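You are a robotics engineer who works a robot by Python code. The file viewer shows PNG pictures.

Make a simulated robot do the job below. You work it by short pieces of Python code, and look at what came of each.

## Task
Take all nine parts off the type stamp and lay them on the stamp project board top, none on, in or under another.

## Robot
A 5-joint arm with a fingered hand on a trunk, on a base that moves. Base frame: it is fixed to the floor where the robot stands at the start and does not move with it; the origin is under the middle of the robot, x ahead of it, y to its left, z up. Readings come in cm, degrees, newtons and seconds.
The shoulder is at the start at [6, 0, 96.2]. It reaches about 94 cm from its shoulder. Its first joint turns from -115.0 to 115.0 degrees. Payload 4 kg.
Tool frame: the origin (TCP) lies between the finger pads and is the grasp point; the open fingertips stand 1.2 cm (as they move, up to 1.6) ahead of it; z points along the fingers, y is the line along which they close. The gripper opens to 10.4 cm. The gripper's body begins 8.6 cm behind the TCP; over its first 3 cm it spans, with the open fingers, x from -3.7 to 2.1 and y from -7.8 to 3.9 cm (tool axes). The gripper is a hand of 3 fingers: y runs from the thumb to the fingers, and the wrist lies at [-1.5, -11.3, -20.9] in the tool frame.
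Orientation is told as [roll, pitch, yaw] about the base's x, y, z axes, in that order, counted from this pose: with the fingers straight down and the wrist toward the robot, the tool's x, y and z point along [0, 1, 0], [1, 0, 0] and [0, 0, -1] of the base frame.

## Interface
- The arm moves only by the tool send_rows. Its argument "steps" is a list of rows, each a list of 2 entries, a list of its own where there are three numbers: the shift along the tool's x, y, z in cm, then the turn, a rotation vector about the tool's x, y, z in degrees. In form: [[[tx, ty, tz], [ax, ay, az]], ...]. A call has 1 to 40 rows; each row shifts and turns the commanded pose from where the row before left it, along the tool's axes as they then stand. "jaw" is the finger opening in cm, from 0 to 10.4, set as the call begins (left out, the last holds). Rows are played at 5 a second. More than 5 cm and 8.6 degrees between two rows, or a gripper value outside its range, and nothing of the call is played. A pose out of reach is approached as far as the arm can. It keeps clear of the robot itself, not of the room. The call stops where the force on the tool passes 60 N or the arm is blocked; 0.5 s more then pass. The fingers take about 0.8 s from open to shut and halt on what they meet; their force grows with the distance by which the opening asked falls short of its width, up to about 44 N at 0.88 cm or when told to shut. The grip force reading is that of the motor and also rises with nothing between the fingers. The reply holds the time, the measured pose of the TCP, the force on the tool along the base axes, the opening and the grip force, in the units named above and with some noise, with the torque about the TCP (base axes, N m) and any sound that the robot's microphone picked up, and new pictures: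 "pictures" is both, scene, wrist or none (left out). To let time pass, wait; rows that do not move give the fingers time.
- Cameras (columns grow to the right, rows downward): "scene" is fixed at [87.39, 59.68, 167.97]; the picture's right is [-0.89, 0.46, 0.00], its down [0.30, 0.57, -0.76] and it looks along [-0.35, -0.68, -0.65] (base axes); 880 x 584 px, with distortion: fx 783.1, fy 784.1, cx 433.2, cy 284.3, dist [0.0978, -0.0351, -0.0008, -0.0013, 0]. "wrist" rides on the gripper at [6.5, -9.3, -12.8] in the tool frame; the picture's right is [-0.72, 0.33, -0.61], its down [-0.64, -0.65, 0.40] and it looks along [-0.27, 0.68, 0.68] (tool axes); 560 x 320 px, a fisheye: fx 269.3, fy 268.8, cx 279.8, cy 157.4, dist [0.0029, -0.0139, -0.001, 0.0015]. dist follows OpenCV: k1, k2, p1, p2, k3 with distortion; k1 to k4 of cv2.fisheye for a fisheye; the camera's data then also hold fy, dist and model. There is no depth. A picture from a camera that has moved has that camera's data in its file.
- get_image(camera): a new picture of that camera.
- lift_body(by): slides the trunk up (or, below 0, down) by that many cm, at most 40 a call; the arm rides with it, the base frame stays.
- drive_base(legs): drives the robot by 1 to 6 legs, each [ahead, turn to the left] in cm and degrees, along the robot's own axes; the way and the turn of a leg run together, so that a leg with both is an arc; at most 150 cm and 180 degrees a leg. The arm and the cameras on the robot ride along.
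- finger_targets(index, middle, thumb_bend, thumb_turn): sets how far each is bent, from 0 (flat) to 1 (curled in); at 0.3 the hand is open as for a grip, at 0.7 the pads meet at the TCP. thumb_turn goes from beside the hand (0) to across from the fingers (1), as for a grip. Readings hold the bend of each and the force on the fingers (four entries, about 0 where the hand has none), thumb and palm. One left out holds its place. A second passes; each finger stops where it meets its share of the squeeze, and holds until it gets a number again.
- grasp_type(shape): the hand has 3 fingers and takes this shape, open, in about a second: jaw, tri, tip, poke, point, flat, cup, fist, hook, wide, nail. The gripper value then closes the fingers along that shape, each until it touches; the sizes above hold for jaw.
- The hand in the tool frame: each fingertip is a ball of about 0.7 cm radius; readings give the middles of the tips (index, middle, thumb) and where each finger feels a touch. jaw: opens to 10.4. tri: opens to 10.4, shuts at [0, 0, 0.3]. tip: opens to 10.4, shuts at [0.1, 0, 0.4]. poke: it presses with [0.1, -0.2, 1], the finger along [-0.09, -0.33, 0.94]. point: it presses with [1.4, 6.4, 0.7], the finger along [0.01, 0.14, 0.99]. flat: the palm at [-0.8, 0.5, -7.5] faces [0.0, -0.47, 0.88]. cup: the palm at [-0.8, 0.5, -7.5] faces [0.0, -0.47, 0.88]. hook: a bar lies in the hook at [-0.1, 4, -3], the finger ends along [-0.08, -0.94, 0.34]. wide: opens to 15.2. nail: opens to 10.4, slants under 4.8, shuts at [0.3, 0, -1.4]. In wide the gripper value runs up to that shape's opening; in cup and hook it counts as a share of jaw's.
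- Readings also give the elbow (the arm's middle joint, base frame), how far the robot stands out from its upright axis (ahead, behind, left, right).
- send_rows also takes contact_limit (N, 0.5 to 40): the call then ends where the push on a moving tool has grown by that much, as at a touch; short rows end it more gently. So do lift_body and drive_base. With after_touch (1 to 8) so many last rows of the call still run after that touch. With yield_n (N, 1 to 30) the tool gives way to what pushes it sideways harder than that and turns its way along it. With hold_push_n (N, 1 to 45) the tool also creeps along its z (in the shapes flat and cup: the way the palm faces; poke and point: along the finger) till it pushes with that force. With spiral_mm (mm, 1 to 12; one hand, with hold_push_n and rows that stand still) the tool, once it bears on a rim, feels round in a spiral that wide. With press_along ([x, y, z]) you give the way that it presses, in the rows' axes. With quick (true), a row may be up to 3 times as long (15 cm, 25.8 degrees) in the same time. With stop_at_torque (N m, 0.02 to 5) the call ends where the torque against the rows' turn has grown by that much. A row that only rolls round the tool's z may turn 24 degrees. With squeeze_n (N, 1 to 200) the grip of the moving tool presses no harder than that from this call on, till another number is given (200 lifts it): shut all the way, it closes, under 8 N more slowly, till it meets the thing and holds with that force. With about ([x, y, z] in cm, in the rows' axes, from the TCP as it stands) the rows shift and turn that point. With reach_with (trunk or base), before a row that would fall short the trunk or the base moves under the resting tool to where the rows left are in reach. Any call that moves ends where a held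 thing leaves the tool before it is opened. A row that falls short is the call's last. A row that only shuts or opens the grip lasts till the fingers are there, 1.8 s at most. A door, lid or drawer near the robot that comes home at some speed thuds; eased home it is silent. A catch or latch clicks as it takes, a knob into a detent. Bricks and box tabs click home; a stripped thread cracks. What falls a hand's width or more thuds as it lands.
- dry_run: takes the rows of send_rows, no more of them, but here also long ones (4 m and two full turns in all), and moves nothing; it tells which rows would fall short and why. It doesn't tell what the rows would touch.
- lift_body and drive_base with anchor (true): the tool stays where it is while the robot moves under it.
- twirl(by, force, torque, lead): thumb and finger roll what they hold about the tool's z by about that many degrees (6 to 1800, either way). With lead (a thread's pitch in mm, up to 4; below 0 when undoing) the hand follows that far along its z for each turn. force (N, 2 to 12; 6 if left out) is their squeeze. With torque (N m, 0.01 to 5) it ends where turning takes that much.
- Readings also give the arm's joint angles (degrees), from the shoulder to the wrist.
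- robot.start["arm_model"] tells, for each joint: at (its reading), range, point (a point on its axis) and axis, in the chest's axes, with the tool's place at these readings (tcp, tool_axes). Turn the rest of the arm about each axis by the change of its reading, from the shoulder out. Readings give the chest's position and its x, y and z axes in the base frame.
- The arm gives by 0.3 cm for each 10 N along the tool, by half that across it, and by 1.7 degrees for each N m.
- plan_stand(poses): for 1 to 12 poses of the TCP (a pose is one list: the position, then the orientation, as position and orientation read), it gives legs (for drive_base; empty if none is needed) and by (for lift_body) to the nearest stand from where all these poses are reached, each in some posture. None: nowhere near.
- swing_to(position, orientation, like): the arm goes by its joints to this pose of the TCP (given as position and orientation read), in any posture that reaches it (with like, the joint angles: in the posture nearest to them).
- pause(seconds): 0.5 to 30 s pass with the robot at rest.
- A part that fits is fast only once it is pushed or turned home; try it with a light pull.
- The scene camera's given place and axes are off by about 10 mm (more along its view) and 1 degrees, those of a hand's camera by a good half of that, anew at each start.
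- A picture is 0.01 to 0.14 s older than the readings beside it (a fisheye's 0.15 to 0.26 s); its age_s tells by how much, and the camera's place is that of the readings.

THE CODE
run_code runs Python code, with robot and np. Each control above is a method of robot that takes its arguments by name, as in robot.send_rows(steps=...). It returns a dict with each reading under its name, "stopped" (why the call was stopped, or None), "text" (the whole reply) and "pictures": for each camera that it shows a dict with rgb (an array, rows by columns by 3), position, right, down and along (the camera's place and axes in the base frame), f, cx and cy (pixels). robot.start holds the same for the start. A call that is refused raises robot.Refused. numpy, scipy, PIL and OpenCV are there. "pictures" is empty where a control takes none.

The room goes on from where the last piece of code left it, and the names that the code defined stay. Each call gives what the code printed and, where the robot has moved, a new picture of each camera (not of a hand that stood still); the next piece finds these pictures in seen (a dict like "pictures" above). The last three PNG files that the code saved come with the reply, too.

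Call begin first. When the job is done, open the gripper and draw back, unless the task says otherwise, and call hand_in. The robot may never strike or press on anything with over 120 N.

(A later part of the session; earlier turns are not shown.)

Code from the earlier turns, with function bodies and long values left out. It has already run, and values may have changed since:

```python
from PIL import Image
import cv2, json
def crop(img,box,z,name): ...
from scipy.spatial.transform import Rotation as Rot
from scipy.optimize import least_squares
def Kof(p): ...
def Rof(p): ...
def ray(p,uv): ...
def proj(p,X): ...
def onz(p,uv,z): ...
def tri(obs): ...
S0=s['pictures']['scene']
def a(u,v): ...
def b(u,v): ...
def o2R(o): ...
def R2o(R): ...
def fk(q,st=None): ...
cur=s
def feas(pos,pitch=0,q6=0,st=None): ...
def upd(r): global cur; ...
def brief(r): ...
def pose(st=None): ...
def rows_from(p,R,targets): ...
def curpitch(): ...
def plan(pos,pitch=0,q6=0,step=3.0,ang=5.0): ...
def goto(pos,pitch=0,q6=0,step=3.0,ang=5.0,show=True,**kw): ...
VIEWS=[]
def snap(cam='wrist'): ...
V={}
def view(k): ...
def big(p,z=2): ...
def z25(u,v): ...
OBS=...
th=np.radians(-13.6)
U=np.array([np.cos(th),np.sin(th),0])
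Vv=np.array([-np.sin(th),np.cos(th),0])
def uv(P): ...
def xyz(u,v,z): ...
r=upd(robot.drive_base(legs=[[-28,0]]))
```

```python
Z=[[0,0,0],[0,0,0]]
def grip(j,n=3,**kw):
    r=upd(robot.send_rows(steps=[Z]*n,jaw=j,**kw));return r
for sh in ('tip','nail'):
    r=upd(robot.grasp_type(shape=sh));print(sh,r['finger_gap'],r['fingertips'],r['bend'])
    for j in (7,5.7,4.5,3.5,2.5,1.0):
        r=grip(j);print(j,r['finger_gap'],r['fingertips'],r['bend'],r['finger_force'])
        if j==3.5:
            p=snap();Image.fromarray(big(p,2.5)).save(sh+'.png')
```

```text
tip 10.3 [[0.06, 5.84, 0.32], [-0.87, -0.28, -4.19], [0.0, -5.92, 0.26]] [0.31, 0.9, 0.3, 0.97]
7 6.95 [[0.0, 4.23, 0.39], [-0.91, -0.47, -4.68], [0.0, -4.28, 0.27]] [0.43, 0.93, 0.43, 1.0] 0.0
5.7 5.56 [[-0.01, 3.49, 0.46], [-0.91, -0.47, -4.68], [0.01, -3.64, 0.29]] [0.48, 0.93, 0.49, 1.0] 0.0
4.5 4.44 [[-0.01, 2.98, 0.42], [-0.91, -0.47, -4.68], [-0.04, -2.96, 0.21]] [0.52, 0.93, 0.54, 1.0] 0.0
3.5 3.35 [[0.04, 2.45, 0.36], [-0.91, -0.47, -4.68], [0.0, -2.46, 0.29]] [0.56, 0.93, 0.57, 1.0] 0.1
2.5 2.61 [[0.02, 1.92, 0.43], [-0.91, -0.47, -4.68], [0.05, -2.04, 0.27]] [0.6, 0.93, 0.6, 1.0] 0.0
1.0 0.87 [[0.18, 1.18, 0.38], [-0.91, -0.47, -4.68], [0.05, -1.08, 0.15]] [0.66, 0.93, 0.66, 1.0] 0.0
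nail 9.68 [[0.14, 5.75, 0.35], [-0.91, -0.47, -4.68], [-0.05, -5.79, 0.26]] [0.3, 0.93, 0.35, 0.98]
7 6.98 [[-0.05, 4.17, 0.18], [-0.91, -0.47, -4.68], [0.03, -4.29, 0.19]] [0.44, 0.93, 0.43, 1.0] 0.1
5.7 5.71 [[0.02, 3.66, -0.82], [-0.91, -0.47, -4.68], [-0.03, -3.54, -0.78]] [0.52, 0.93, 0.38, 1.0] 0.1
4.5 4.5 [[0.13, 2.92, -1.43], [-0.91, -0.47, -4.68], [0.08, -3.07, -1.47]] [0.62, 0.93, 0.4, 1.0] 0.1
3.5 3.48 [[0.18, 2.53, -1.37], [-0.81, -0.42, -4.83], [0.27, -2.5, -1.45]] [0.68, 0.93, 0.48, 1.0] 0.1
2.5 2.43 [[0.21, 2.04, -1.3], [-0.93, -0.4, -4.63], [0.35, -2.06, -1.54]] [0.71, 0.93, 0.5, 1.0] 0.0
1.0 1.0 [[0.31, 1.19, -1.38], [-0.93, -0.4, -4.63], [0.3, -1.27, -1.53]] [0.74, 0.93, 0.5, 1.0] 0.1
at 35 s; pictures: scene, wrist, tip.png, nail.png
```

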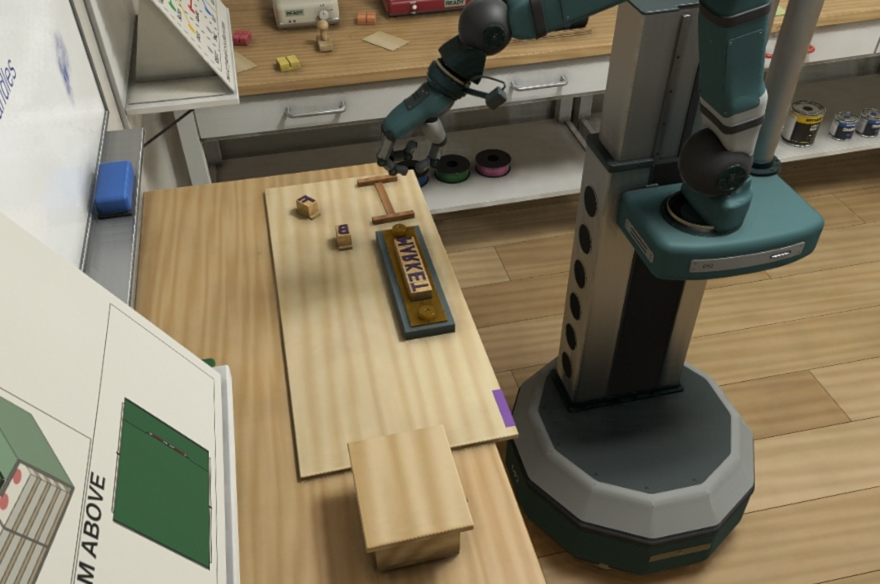

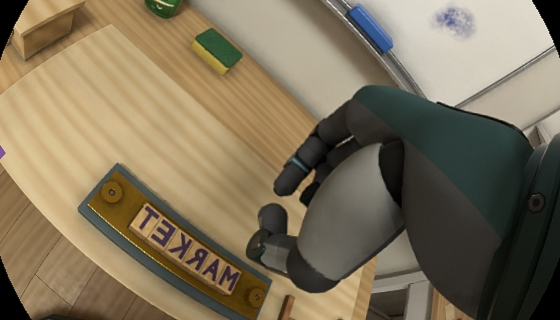

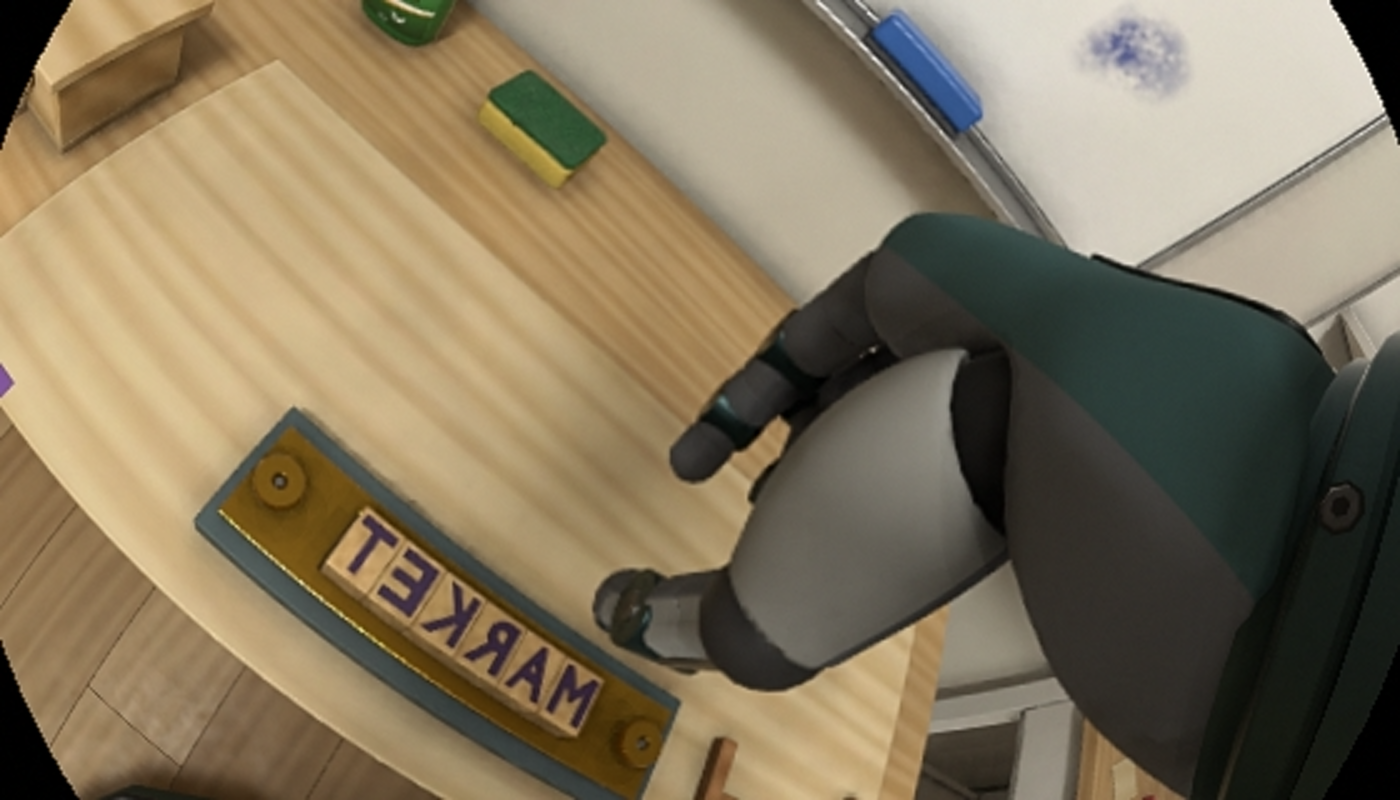

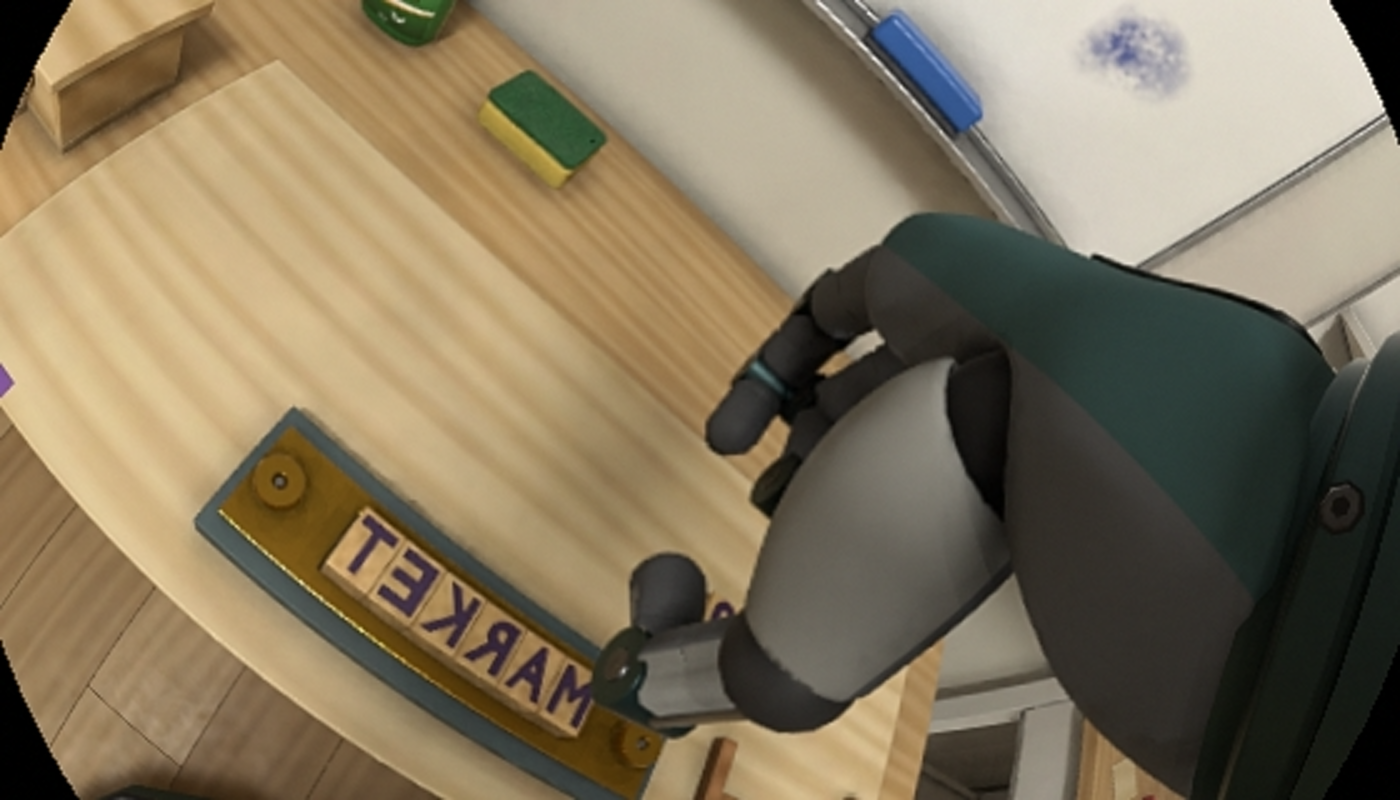

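```python
r=upd(robot.grasp_type(shape='tip'));grip(3.5)
V={}
poses=[((52,-21,94),0,0),((47,-30,93),0,0),((52,-32,90.5),0,0),((47,-21,90.5),0,0),((52,-10,90.5),0,0),((46,-14,93),-20,0),((54,-28,93),-25,0),((48,-26,94),0,30),((50,-26,94),0,-30),((54,-24,92),15,15)]
for i,(P,pt,q6) in enumerate(poses):
    goto(xyz(*P),pt,q6);upd(robot.pause(seconds=0.5));p=snap();V[i]=(p,cur)
def mosaic(ims,nc):
    while len(ims)%nc: ims=ims+[ims[0]*0]
    return np.vstack([np.hstack(ims[i:i+nc]) for i in range(0,len(ims),nc)])
Image.fromarray(mosaic([V[i][0]['rgb'] for i in range(10)],3)).save('m.png')
for i in V:
    p,st=V[i];P,R=pose(st);print(R.T@(p['position']-P),(R.T@Rof(p)).T.ravel())
```

```text
t 39.0 pos [45.48, -32.52, 93.99] ori [0.2, 0.0, -13.7] F [0.2, 0.3, 0.2] gap 3.72 ff 0.1 stop None
t 40.8 pos [38.66, -40.3, 93.0] ori [-0.2, -0.1, -24.4] F [0.0, 0.8, 0.2] gap 3.72 ff 0.0 stop None
t 42.5 pos [42.84, -43.47, 90.39] ori [0.3, 0.2, -26.2] F [0.0, -0.7, 0.7] gap 3.71 ff 0.0 stop None
t 44.6 pos [40.72, -31.32, 90.62] ori [-0.2, 0.1, -13.6] F [-0.5, -0.1, -0.8] gap 3.71 ff 0.0 stop None
t 46.4 pos [48.43, -22.07, 90.45] ori [0.1, 0.1, -2.0] F [0.3, -0.5, 0.2] gap 3.71 ff 0.0 stop None
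t 48.4 pos [41.28, -24.64, 92.93] ori [-0.1, 19.7, -4.9] F [0.5, 0.1, 0.5] gap 3.71 ff 0.0 stop None
t 50.6 pos [46.04, -39.75, 92.98] ori [0.0, 25.3, -21.2] F [-0.3, 0.0, -0.6] gap 3.71 ff 0.1 stop None
t 53.1 pos [40.62, -36.52, 94.35] ori [17.7, 3.3, -45.0] F [0.0, -0.1, 0.3] gap 3.71 ff 0.0 stop None
t 56.6 pos [42.52, -37.16, 93.88] ori [-17.5, 3.6, 6.1] F [-1.3, -0.2, -0.3] gap 3.71 ff 0.1 stop None
t 59.4 pos [46.77, -36.05, 91.83] ori [12.2, -13.8, -30.2] F [0.6, -0.5, -1.2] gap 3.71 ff 0.1 stop None
[  6.57  -9.13 -12.69] [-0.72  0.33 -0.61 -0.64 -0.65  0.4  -0.27  0.68  0.68]
[  6.69  -9.15 -12.74] [-0.72  0.33 -0.61 -0.64 -0.65  0.4  -0.27  0.68  0.68]
[  6.71  -9.29 -12.81] [-0.72  0.33 -0.62 -0.64 -0.65  0.4  -0.27  0.69  0.68]
[  6.55  -9.16 -12.85] [-0.72  0.33 -0.61 -0.64 -0.65  0.41 -0.27  0.68  0.68]
[  6.43  -9.22 -12.61] [-0.72  0.32 -0.61 -0.64 -0.65  0.41 -0.27  0.68  0.68]
[  6.56  -9.2  -12.81] [-0.72  0.33 -0.61 -0.64 -0.65  0.4  -0.27  0.68  0.68]
[  6.57  -9.18 -12.79] [-0.72  0.33 -0.61 -0.64 -0.65  0.4  -0.27  0.68  0.68]
[  6.44  -9.26 -12.6 ] [-0.72  0.33 -0.61 -0.64 -0.65  0.4  -0.27  0.68  0.68]
[  6.68  -9.19 -12.79] [-0.72  0.33 -0.61 -0.64 -0.65  0.4  -0.27  0.68  0.68]
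[  6.47  -9.26 -12.82] [-0.72  0.33 -0.61 -0.64 -0.65  0.4  -0.27  0.68  0.68]
at 60 s; pictures: scene, wrist, m.png
```

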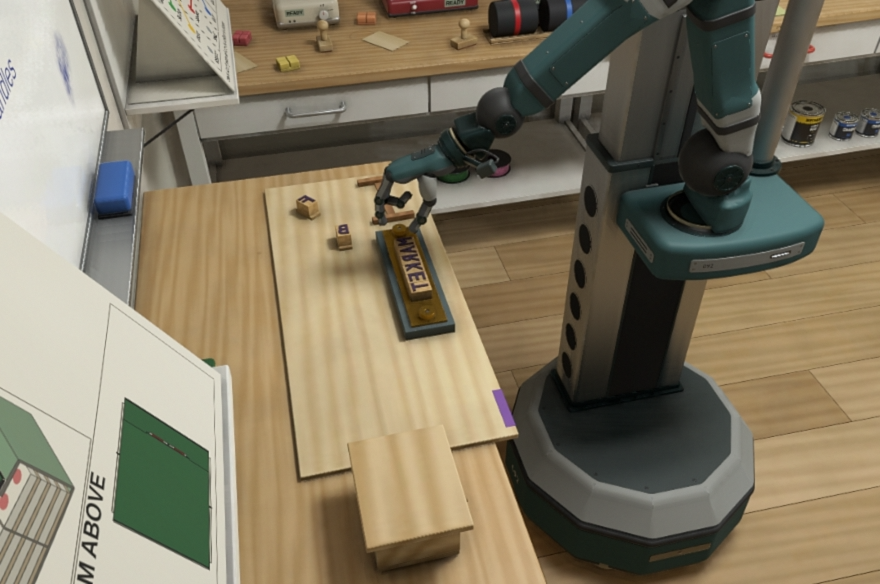

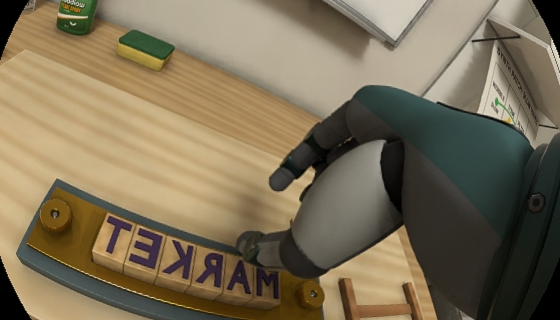

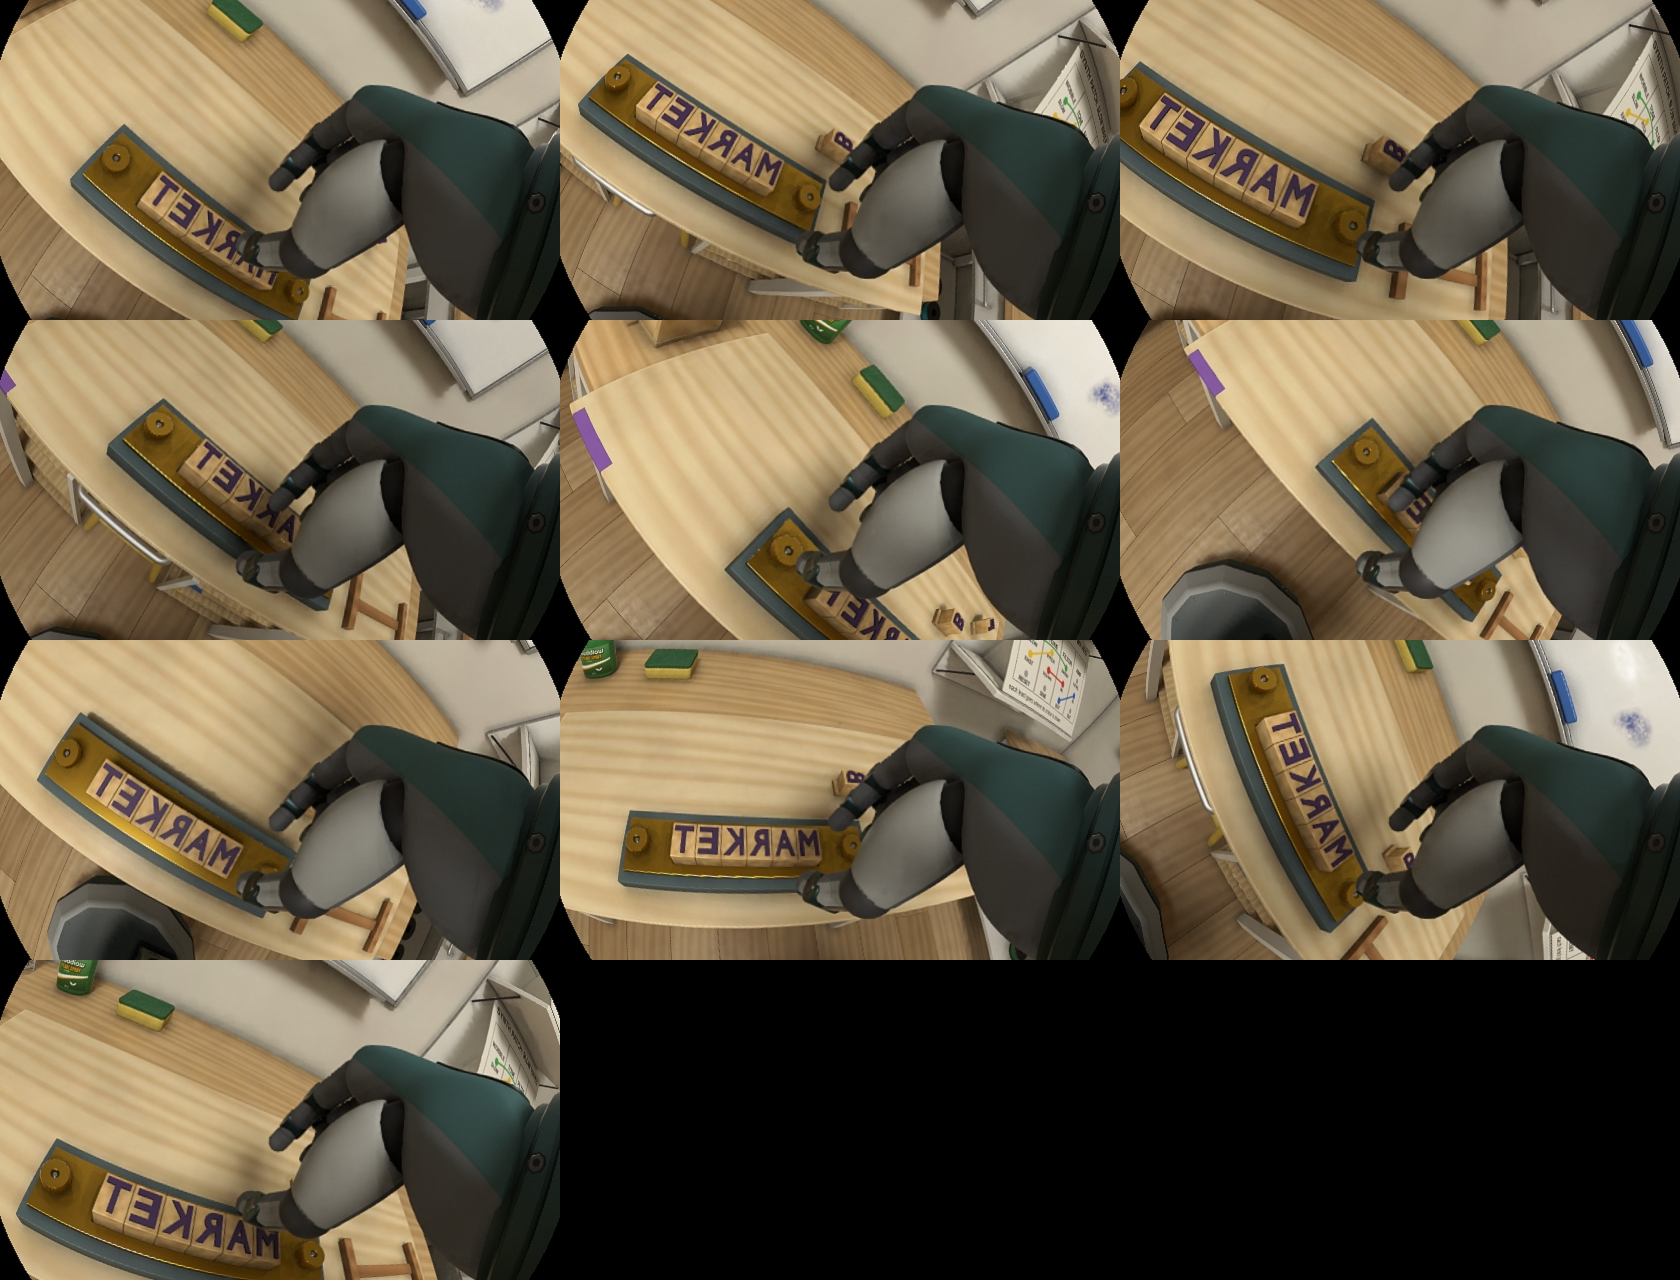

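```python
def ortho(p,u0,u1,v0,v1,z,res=20):
    # picture: right = -v, down = -u
    vs=v1-(np.arange(int(round((v1-v0)*res)))+0.5)/res; us=u1-(np.arange(int(round((u1-u0)*res)))+0.5)/res
    VV,UU=np.meshgrid(vs,us)
    X=UU[...,None]*U+VV[...,None]*Vv+np.array([0,0,z])
    m=proj(p,X.reshape(-1,3)).reshape(UU.shape+(2,)).astype(np.float32)
    return cv2.remap(p['rgb'],m[...,0],m[...,1],cv2.INTER_CUBIC)
def grid(im,u0,u1,v0,v1,res,step=1):
    im=im.copy()
    for v in np.arange(np.ceil(v0),v1,step):
        x=int((v1-v)*res);cv2.line(im,(x,0),(x,8),(255,0,0),1);cv2.putText(im,'%g'%v,(x-10,20),0,0.35,(255,0,0),1)
    for u in np.arange(np.ceil(u0),u1,step):
        y=int((u1-u)*res);cv2.line(im,(0,y),(8,y),(255,0,0),1);cv2.putText(im,'%g'%u,(10,y+4),0,0.35,(255,0,0),1)
    return im
B=(46,59,-37,-5)
Image.fromarray(mosaic([grid(ortho(V[i][0],*B,85.3,24),*B,24,2) for i in range(10)],2)).save('m.png')
```

```text
at 60 s; pictures: m.png
```

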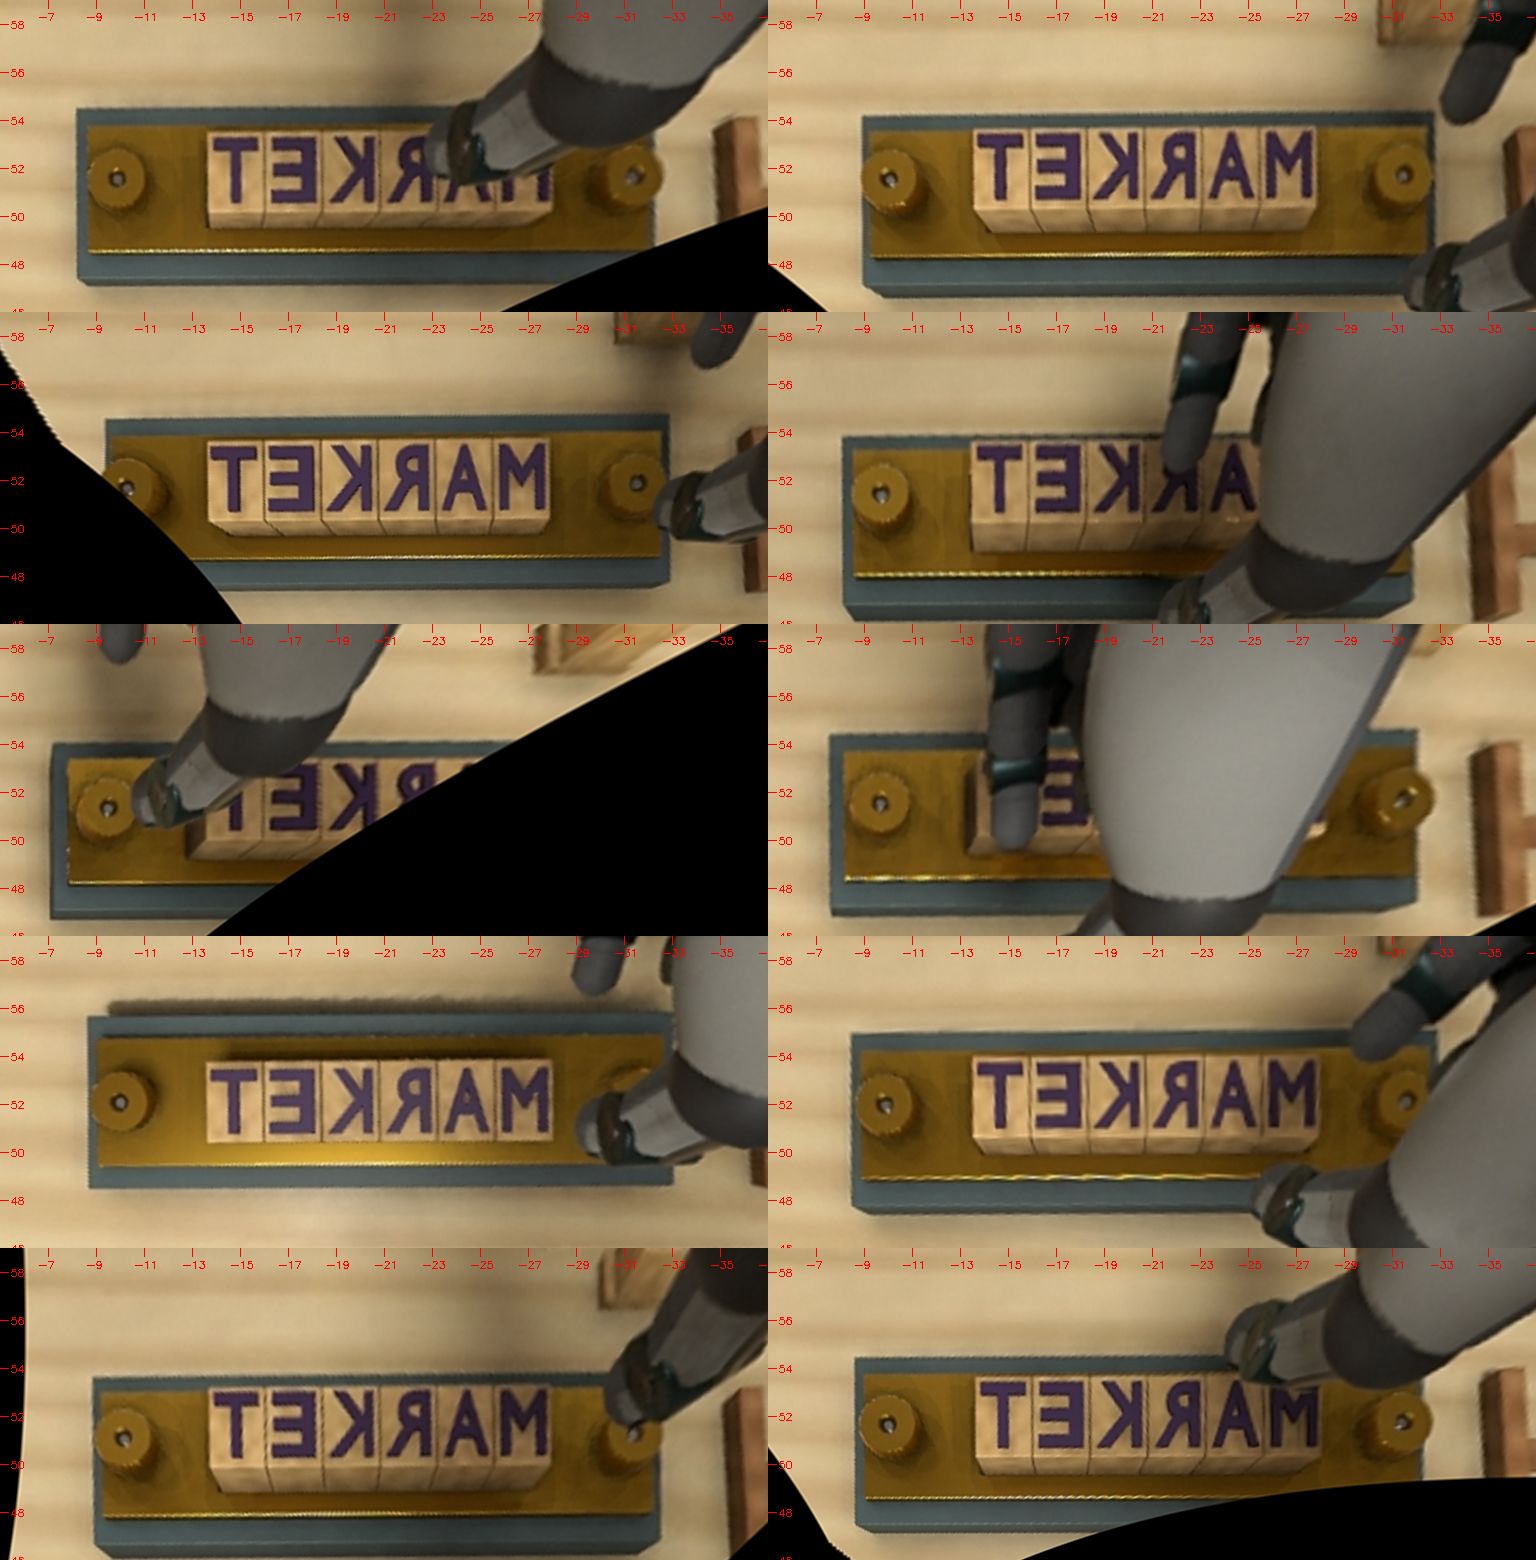

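```python
PK={0:dict(studL=(118,179),studR=(634,176),bFL=(77,108),bNL=(78,277),pFL=(88,126),pNL=(89,252)),
1:dict(studL=(890,179),studR=(1404,175),bFL=(863,116),bFR=(1435,111),pFL=(868,131),pNL=(871,257),pFR=(1427,127),bNL=(864,284)),
2:dict(studR=(638,483),bFL=(106,419),bFR=(670,414),pFL=(110,437),pFR=(661,432),pNR=(661,555),bNR=(671,581)),
3:dict(studL=(881,493),bFL=(842,436),pFL=(853,450),pNL=(856,575),bNL=(844,604)),
4:dict(studL=(108,807),bFL=(53,743),pFL=(69,758),pNL=(69,882)),
5:dict(studL=(881,803),studR=(1404,801),bFL=(830,735),pFL=(845,751),pNL=(845,879),bFR=(1418,729)),
6:dict(studL=(120,1102),bFL=(88,1016),bNL=(89,1188),pFL=(99,1037),pNL=(100,1166),bNR=(674,1184)),
7:dict(studL=(885,1105),studR=(1407,1101),bFL=(852,1034),pFL=(861,1051),pNL=(862,1179),bNL=(853,1206)),
8:dict(studL=(124,1439),studR=(634,1434),bFL=(93,1378),pFL=(102,1392),pNL=(104,1517),bNL=(96,1545),pNR=(653,1512),bNR=(661,1539)),
9:dict(studL=(888,1424),studR=(1404,1422),bFL=(855,1357),pFL=(864,1374),pNL=(866,1499),bNL=(857,1525))}
O=[]
for i,d in PK.items():
    for n,(x,y) in d.items():
        x-=768*(i%2);y-=312*(i//2)
        O.append((i,n,proj(V[i][0],xyz(59-(y+0.5)/24,-5-(x+0.5)/24,85.3)),0.6))
ors=[ortho(V[i][0],*B,85.3,24)[...,1].astype(np.float32) for i in range(10)]
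LET='TEKRAM';cx=[235,293,351,408,466,524];cy=1101-936
for L,x in zip(LET,cx):
    T=ors[6][cy-36:cy+37,x-27:x+28]
    for i in range(10):
        sub=ors[i][cy-36-30:cy+37+30,x-27-20:x+28+20]
        m=cv2.matchTemplate(sub,T,cv2.TM_CCOEFF_NORMED);_,mx,_,(jx,jy)=cv2.minMaxLoc(m)
        if mx>0.88:
            O.append((i,L,proj(V[i][0],xyz(59-(cy+jy-30+0.5)/24,-5-(x+jx-20+0.5)/24,85.3)),0.3))
print([(o[0],o[1]) for o in O if len(o[1])==1])
names=sorted({o[1] for o in O})
def corr(p,m,dv=None):
    q=dict(p);R=Rof(p);R=R@Rot.from_rotvec(np.radians(m[3:6])).as_matrix();pos=p['position']+Rof(p)@m[:3]
    if dv is not None:
        R=Rot.from_rotvec(np.radians(dv[3:])).as_matrix()@R;pos=pos+dv[:3]
    q['position']=pos;q['right'],q['down'],q['along']=R.T;return q
X0=np.array([tri([(V[o[0]][0],o[2]) for o in O if o[1]==n])[0] for n in names])
def res(x):
    m=x[:6];dv=x[6:66].reshape(10,6);X=x[66:].reshape(-1,3)
    cs=[corr(V[i][0],m,dv[i]) for i in range(10)]
    r=[(proj(cs[i],X[names.index(n)])-px)/sg for i,n,px,sg in O]
    return np.r_[np.concatenate(r),m[:3]/0.5,m[3:]/0.6,(dv[:,:3]/0.05).ravel(),(dv[:,3:]/0.1).ravel()]
sol=least_squares(res,np.r_[np.zeros(66),X0.ravel()],loss='soft_l1')
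MW=sol.x[:6];print(MW,np.sqrt(np.mean(sol.fun**2)));C=np.linalg.inv(sol.jac.T@sol.jac);sd=np.sqrt(np.diag(C));print(sd[:6])
print(sol.x[6:66].reshape(10,6))
PT={n:x for n,x in zip(names,sol.x[66:].reshape(-1,3))}
for j,n in enumerate(names): print(n,uv(PT[n]),sd[66+3*j:69+3*j])
```

```text
[(0, 'T'), (1, 'T'), (2, 'T'), (3, 'T'), (6, 'T'), (7, 'T'), (8, 'T'), (9, 'T'), (0, 'E'), (1, 'E'), (2, 'E'), (3, 'E'), (4, 'E'), (6, 'E'), (7, 'E'), (8, 'E'), (9, 'E'), (0, 'K'), (1, 'K'), (2, 'K'), (3, 'K'), (6, 'K'), (7, 'K'), (8, 'K'), (9, 'K'), (0, 'R'), (1, 'R'), (2, 'R'), (6, 'R'), (7, 'R'), (8, 'R'), (9, 'R'), (1, 'A'), (2, 'A'), (3, 'A'), (6, 'A'), (7, 'A'), (8, 'A'), (9, 'A'), (1, 'M'), (2, 'M'), (6, 'M'), (7, 'M'), (8, 'M'), (9, 'M')]
[ 0.52  0.26  0.54 -0.11 -0.3   0.05] 0.4530568327871878
[0.11 0.11 0.12 0.21 0.2  0.18]
[[ 0.02  0.05  0.01  0.02 -0.03  0.05]
 [-0.02 -0.03  0.02 -0.03  0.01 -0.  ]
 [-0.01  0.02  0.01  0.05 -0.01 -0.05]
 [-0.03 -0.05 -0.03 -0.06  0.1  -0.03]
 [ 0.   -0.02  0.01 -0.06  0.    0.04]
 [ 0.03  0.01  0.    0.03 -0.05  0.05]
 [-0.    0.04 -0.02  0.03  0.   -0.03]
 [-0.02 -0.04  0.   -0.06  0.01 -0.03]
 [-0.   -0.02 -0.01  0.01 -0.   -0.06]
 [ 0.04  0.05 -0.01  0.06 -0.02  0.04]]
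A [ 52.17 -24.99  85.13] [0.1  0.09 0.12]
E [ 52.18 -17.83  85.14] [0.1  0.09 0.12]
K [ 52.19 -20.23  85.13] [0.1  0.09 0.12]
M [ 52.16 -27.38  85.14] [0.1  0.09 0.13]
R [ 52.17 -22.59  85.15] [0.1  0.09 0.12]
T [ 52.19 -15.42  85.12] [0.1  0.09 0.13]
bFL [56.1  -8.04 82.66] [0.13 0.11 0.15]
bFR [ 56.13 -34.7   82.88] [0.18 0.23 0.3 ]
bNL [48.23 -8.1  82.65] [0.12 0.11 0.18]
bNR [ 48.36 -34.82  82.74] [0.11 0.15 0.21]
pFL [55.01 -8.72 83.21] [0.12 0.1  0.15]
pFR [ 55.   -34.03  83.41] [0.32 0.42 0.66]
pNL [49.3  -8.76 83.15] [0.11 0.1  0.15]
pNR [ 49.48 -34.19  83.08] [0.13 0.24 0.38]
studL [ 52.16 -10.29  84.35] [0.11 0.1  0.14]
studR [ 52.24 -32.53  84.4 ] [0.12 0.15 0.21]
at 60 s; pictures: none, as the robot has not moved
```

```python
def cw(p): return corr(p,MW)
def circ(im,p,X,rad,z,col=(0,255,0),off=(0,0)):
    c=proj(p,X);d=np.linalg.norm(X-p['position']);cv2.circle(im,(int((c[0]+.5-off[0])*z),int((c[1]+.5-off[1])*z)),int(rad/d*p['f']*z),col,1)
p,st=V[0];P,R=pose(st);im=big(p,4)
for t in st['fingertips']:
    circ(im,cw(p),P+R@np.array(t),0.7,4);circ(im,p,P+R@np.array(t),0.7,4,(255,0,0))
Image.fromarray(im[500:1200,800:1500]).save('a.png')
def look(p,X,fov=8,n=500):
    # undistorted zoom centred on X, fov in cm at X, z up
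    d=X-p['position'];D=np.linalg.norm(d);d/=D;r=np.cross(d,[0,0,1.]);r/=np.linalg.norm(r);dn=np.cross(d,r)
    g=(np.arange(n)+.5-n/2)/n*fov;A,Bb=np.meshgrid(g,g)
    m=proj(p,(X+A[...,None]*r+Bb[...,None]*dn).reshape(-1,3)).reshape(n,n,2).astype(np.float32)
    f=lambda Y:(lambda c:(c@r/(c@d)*D/fov*n+n/2,c@dn/(c@d)*D/fov*n+n/2))(np.array(Y)-p['position'])
    return cv2.remap(p['rgb'],m[...,0],m[...,1],cv2.INTER_LANCZOS4),f
def ring(im,f,C,rad,col=(0,255,0)):
    pts=np.array([f(C+rad*np.array([np.cos(t),np.sin(t),0])) for t in np.linspace(0,6.283,40)]);cv2.polylines(im,[pts.astype(np.int32)],True,col,1)
ims=[]
for i,n in [(3,'studL'),(4,'studL'),(8,'studL'),(2,'studR'),(9,'studR'),(5,'studR')]:
    im,f=look(cw(V[i][0]),PT[n],8);C=PT[n].copy();C[2]=84.6;ring(im,f,C,1.3);ims.append(im)
Image.fromarray(mosaic(ims,3)).save('b.png')
```

```text
at 60 s; pictures: a.png, b.png
```

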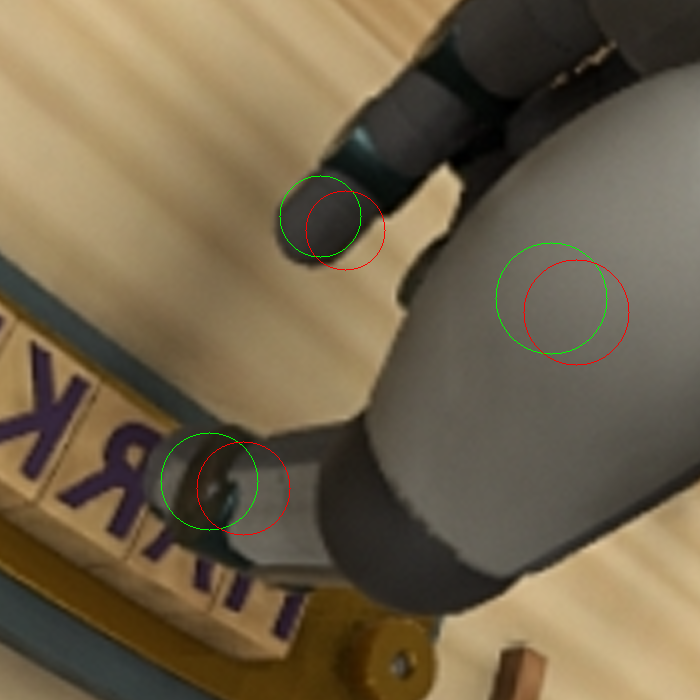

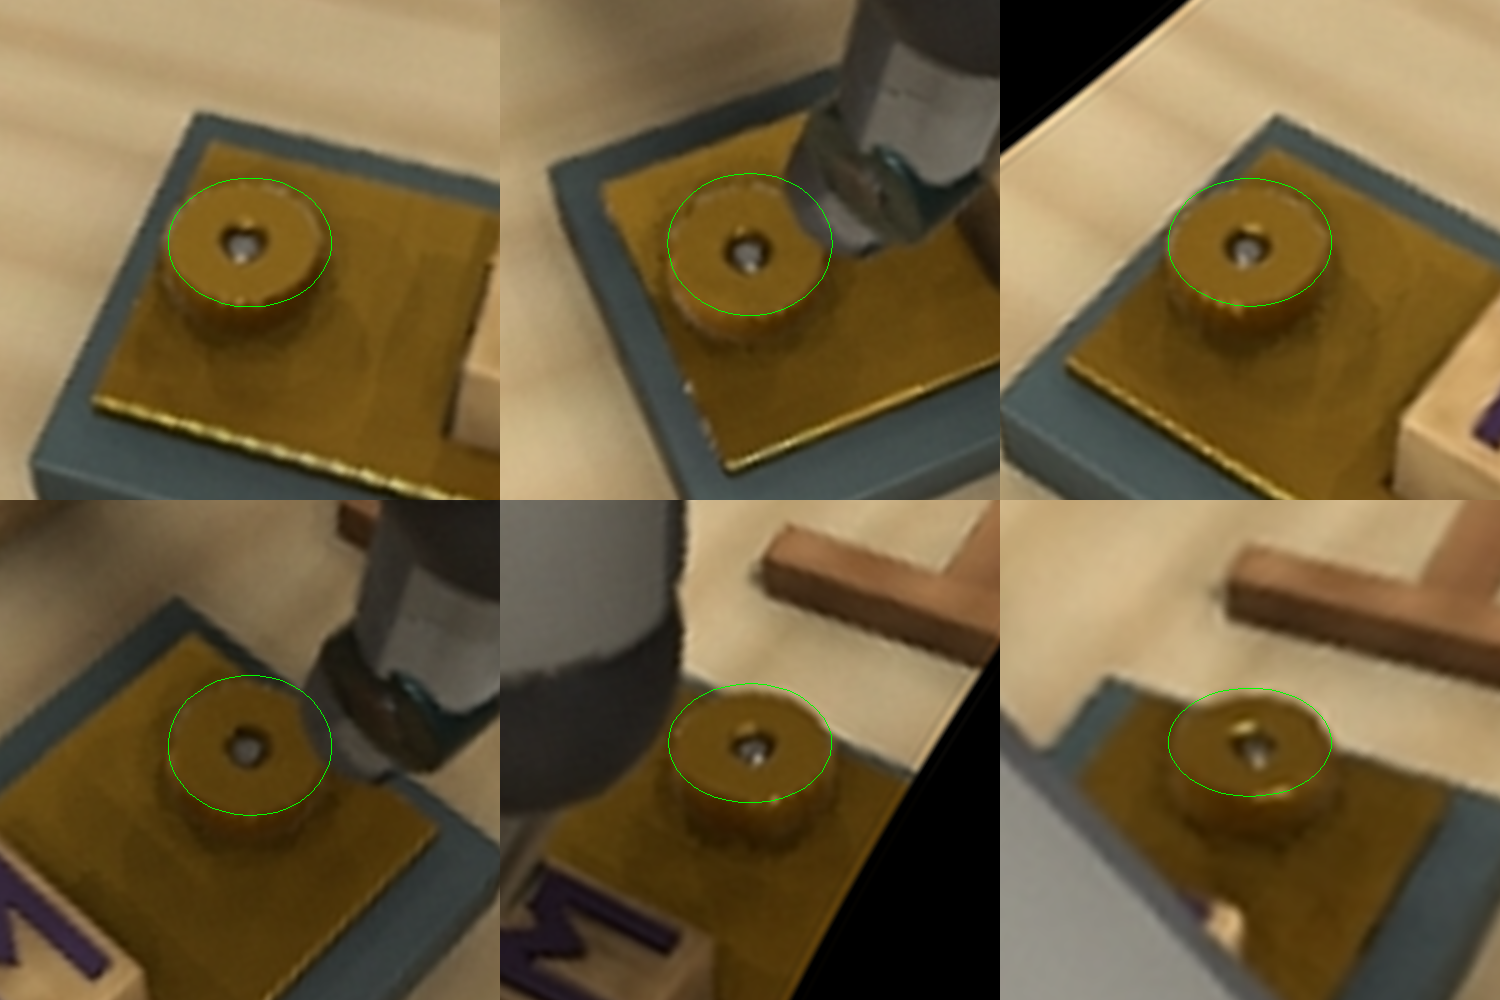

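```python
def down(d,step=0.2,lim=2.0,**kw):
    n=int(np.ceil(abs(d)/step));p,R=pose();v=R.T@np.array([0,0,-d/n])
    r=upd(robot.send_rows(steps=[[[float(x) for x in v],[0,0,0]]]*n,contact_limit=lim,**kw));brief(r);return r
def up(d,step=0.5,**kw):
    n=int(np.ceil(abs(d)/step));p,R=pose();v=R.T@np.array([0,0,d/n])
    r=upd(robot.send_rows(steps=[[[float(x) for x in v],[0,0,0]]]*n,**kw));brief(r);return r
def tips(st=None):
    st=st or cur;P,R=pose(st);return uv(np.array([P+R@np.array(t) for t in st['fingertips']]))
def meanpose(n=4):
    Ps=[];Fs=[];Os=[]
    for _ in range(n):
        r=upd(robot.pause(seconds=0.5));Ps.append(r['position']);Fs.append(r['ft_force']);Os.append(r['orientation'])
    r=dict(r);r['position']=list(np.mean(Ps,0));r['orientation']=list(np.mean(Os,0));r['ft_force']=list(np.mean(Fs,0));upd(r)
    print('mean',uv(r['position']),np.array(r['orientation']),'F',np.array(r['ft_force']),'sd',np.std(Ps,0));return r
goto(xyz(56,-12,92));goto(xyz(60,0,90));goto(xyz(60,0,84.5),step=1.5)
meanpose()
r=down(3.5,0.12,2.0);print(r['text']);meanpose();print(tips())
```

```text
t 61.8 pos [51.49, -25.04, 92.07] ori [0.1, 0.2, -4.7] F [-0.2, 0.5, 0.4] gap 3.71 ff 0.0 stop None
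t 63.3 pos [58.47, -13.86, 89.96] ori [-0.1, 0.2, 5.8] F [-0.4, -1.4, -0.2] gap 3.71 ff 0.0 stop None
t 64.4 pos [58.25, -14.17, 84.25] ori [0.0, 0.0, 5.6] F [0.1, 0.2, 0.0] gap 3.71 ff 0.1 stop None
mean [59.96 -0.08 84.3 ] [0.  0.  5.6] F [ 0.52 -0.07 -0.23] sd [0. 0. 0.]
t 71.3 pos [58.41, -14.17, 82.1] ori [0.0, -0.1, 5.6] F [0.6, 0.0, 1.4] gap 3.71 ff 0.1 stop stopped in row 22: the force on the tool changed by as much as was asked; the commanded pose now lies on the row's line, as far along as the tool got
clock: 71.3
position: [58.41, -14.17, 82.1]
orientation: [0.0, -0.1, 5.6]
ft_force: [0.6, 0.0, 1.4]
ft_torque: [-0.01, -0.01, 0.01]
finger_gap: 3.71
finger_force: 0.1
shape: tip
bend: [0.56, 0.93, 0.55, 1.0]
finger forces: [0.8, 0.0, 0.0, 0.1, 0.0, 0.0]
fingertips: [[-0.02, 2.5, 0.46], [-0.93, -0.4, -4.63], [-0.02, -2.64, 0.28]]
touch: [[0.32, 2.64, 1.19], -, -]
joint angles: [71.4, 34.6, 0.0, 93.5, 0.0, 14.9, -0.1]
elbow: [17.26, -19.72, 122.16]
joints allow a turn about the tool's z of: [0.0, 0.0]
trunk travel left (down, up): [-47.5, 51.5]
robot x, y, heading: [-6.57, -27.33, 77.0]
stands out: [32.2, 28.6, 32.6, 64.8]
chest position: [-6.4, -27.65, 96.18]
chest axes: [[0.2269, 0.9739, 0.0], [-0.9739, 0.2269, 0.0], [0.0, 0.0, 1.0]]
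stopped in row 22: the force on the tool changed by as much as was asked; the commanded pose now lies on the row's line, as far along as the tool got
mean [60.06  0.03 82.09] [ 0.  -0.1  5.6] F [ 0.18 -0.43  1.  ] sd [0.04 0.03 0.05]
[[62.36  0.86 81.63]
 [59.98 -0.98 86.72]
 [57.57 -0.86 81.8 ]]
at 73 s; pictures: scene, wrist
```

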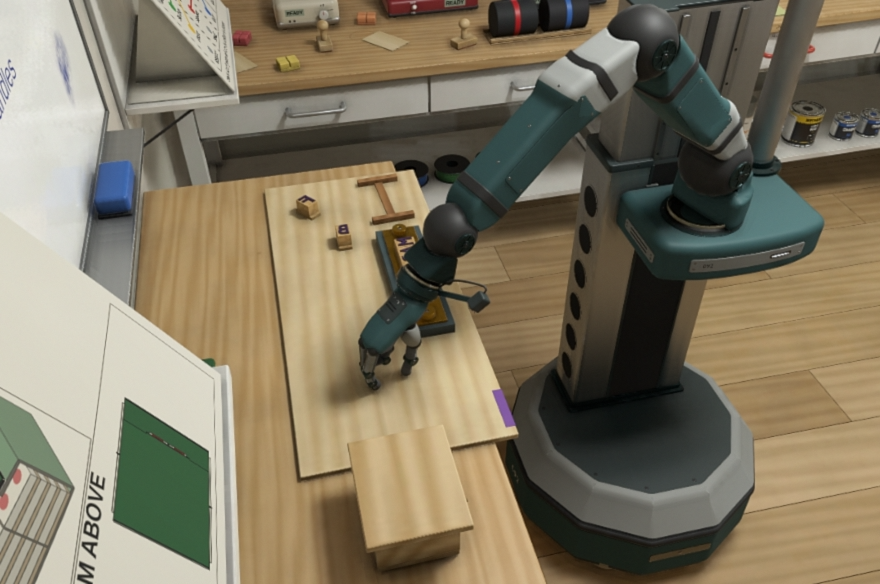

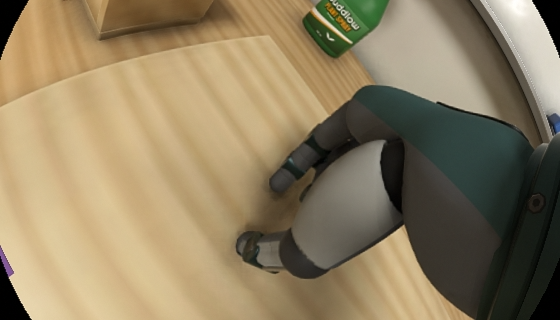

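```python
up(5,1.5)
goto(xyz(52.16,-10.27,87.5),step=2,jaw=4.2)
def fine(P,pitch=0,q6=0,tol=0.08,n=2,**kw):
    for _ in range(n):
        if np.linalg.norm(np.array(cur['position'])-P)<tol: break
        goto(P,pitch,q6,step=0.5,show=False,**kw)
    print('at',uv(cur['position']),cur['orientation'],cur['ft_force'],cur['stopped'])
fine(xyz(52.16,-10.27,86.2))
def shot(name='a.png',fov=10,marks=()):
    p=cw(snap());P,R=pose();im,f=look(p,P,fov,800)
    for t in (cur['fingertips'][0],cur['fingertips'][2]):
        c=f(P+R@np.array(t));cv2.drawMarker(im,(int(c[0]),int(c[1])),(0,255,255),0,10)
    for C,rad in marks: ring(im,f,C,rad)
    Image.fromarray(im).save(name);return p
NL=xyz(52.16,-10.27,84.5);NR=xyz(52.2,-32.5,84.5)
p=shot(marks=[(NL,1.3)]);print(tips())
```

```text
t 74.5 pos [58.33, -14.08, 87.17] ori [0.0, -0.1, 5.6] F [0.1, -0.2, 0.1] gap 3.68 ff 0.0 stop None
t 76.4 pos [48.15, -22.12, 87.25] ori [0.0, -0.1, -2.0] F [0.0, -0.2, 0.4] gap 4.19 ff 0.0 stop None
at [ 52.18 -10.34  86.12] [0.0, 0.1, -2.0] [0.3, -0.1, -0.2] None
[[ 55.    -9.77  85.69]
 [ 51.99 -11.33  90.75]
 [ 49.37 -10.94  85.88]]
at 78 s; pictures: scene, wrist, a.png
```

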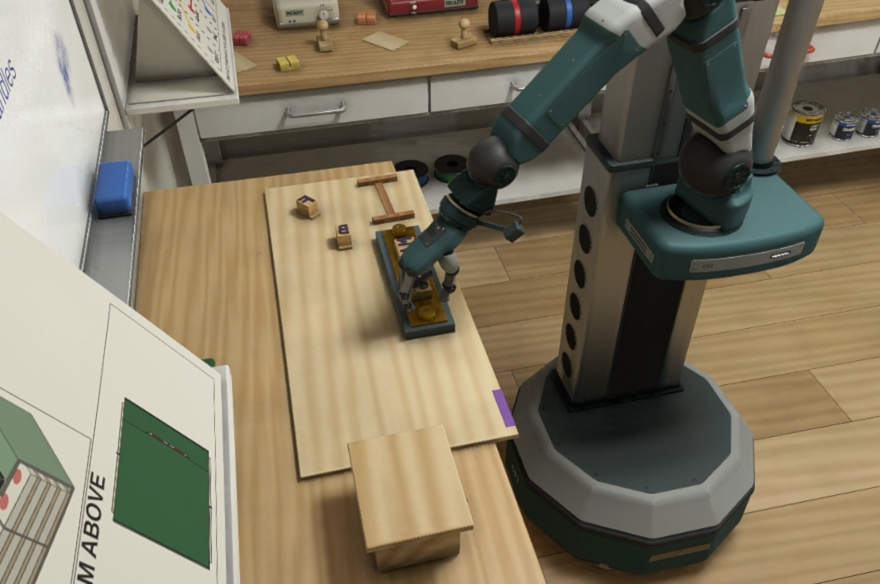

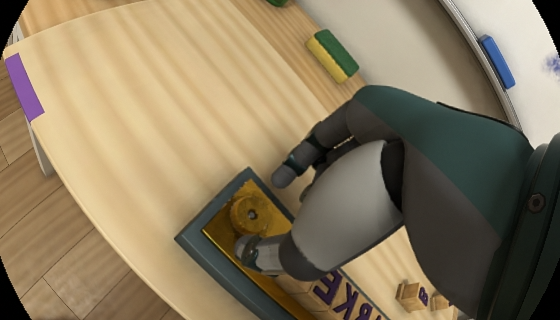

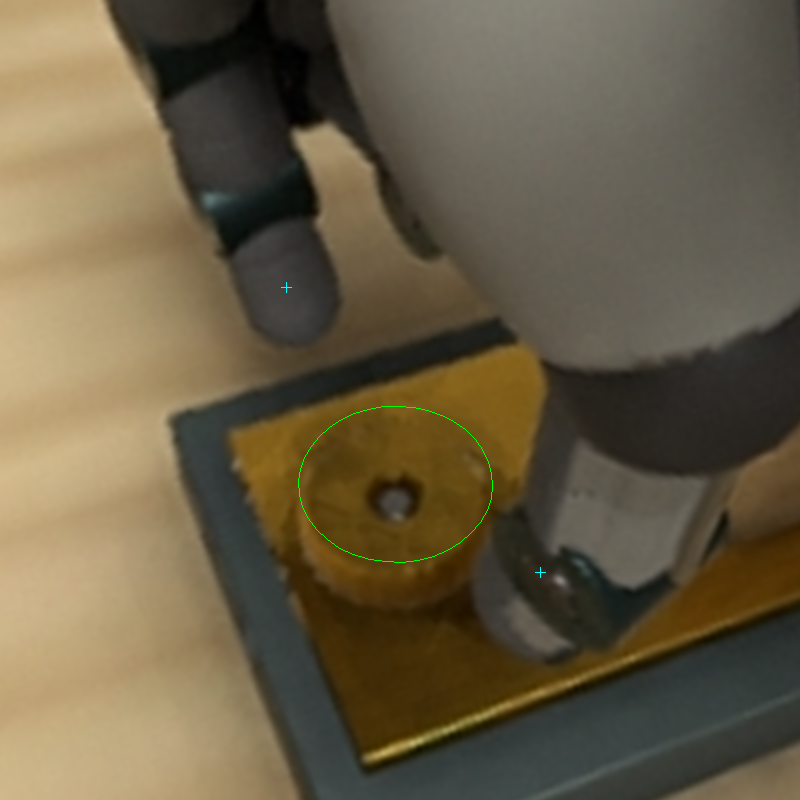

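```python
grip(3.6)
fine(xyz(52.1,-10.22,85.2))
r=down(1.3,0.1,2.0);print(r.get('touch'),r['finger forces'],tips())
zt=r['position'][2]
fine(xyz(52.1,-10.22,zt+0.2),tol=0.05)
p=shot(marks=[(NL,1.3)]);print(tips())
```

```text
at [ 52.16 -10.06  85.09] [0.1, 0.1, -1.9] [-0.4, 0.6, -0.7] None
t 82.7 pos [48.25, -22.13, 84.45] ori [0.0, -0.1, -2.1] F [-0.5, 0.0, 0.5] gap 3.51 ff 0.0 stop stopped in row 9: the force on the tool changed by as much as was asked; the commanded pose now lies on the row's line, as far along as the tool got
[[0.3, 2.73, 1.24], None, None] [0.7, 0.0, 0.1, 0.1, 0.0, 0.0] [[ 54.59  -9.73  84.06]
 [ 51.89 -11.16  89.08]
 [ 49.55 -10.69  84.21]]
at [ 51.97 -10.27  84.67] [0.0, 0.0, -2.1] [0.5, 0.0, 0.2] None
[[ 54.43  -9.79  84.27]
 [ 51.76 -11.26  89.3 ]
 [ 49.42 -10.8   84.43]]
at 84 s; pictures: scene, wrist, a.png
```

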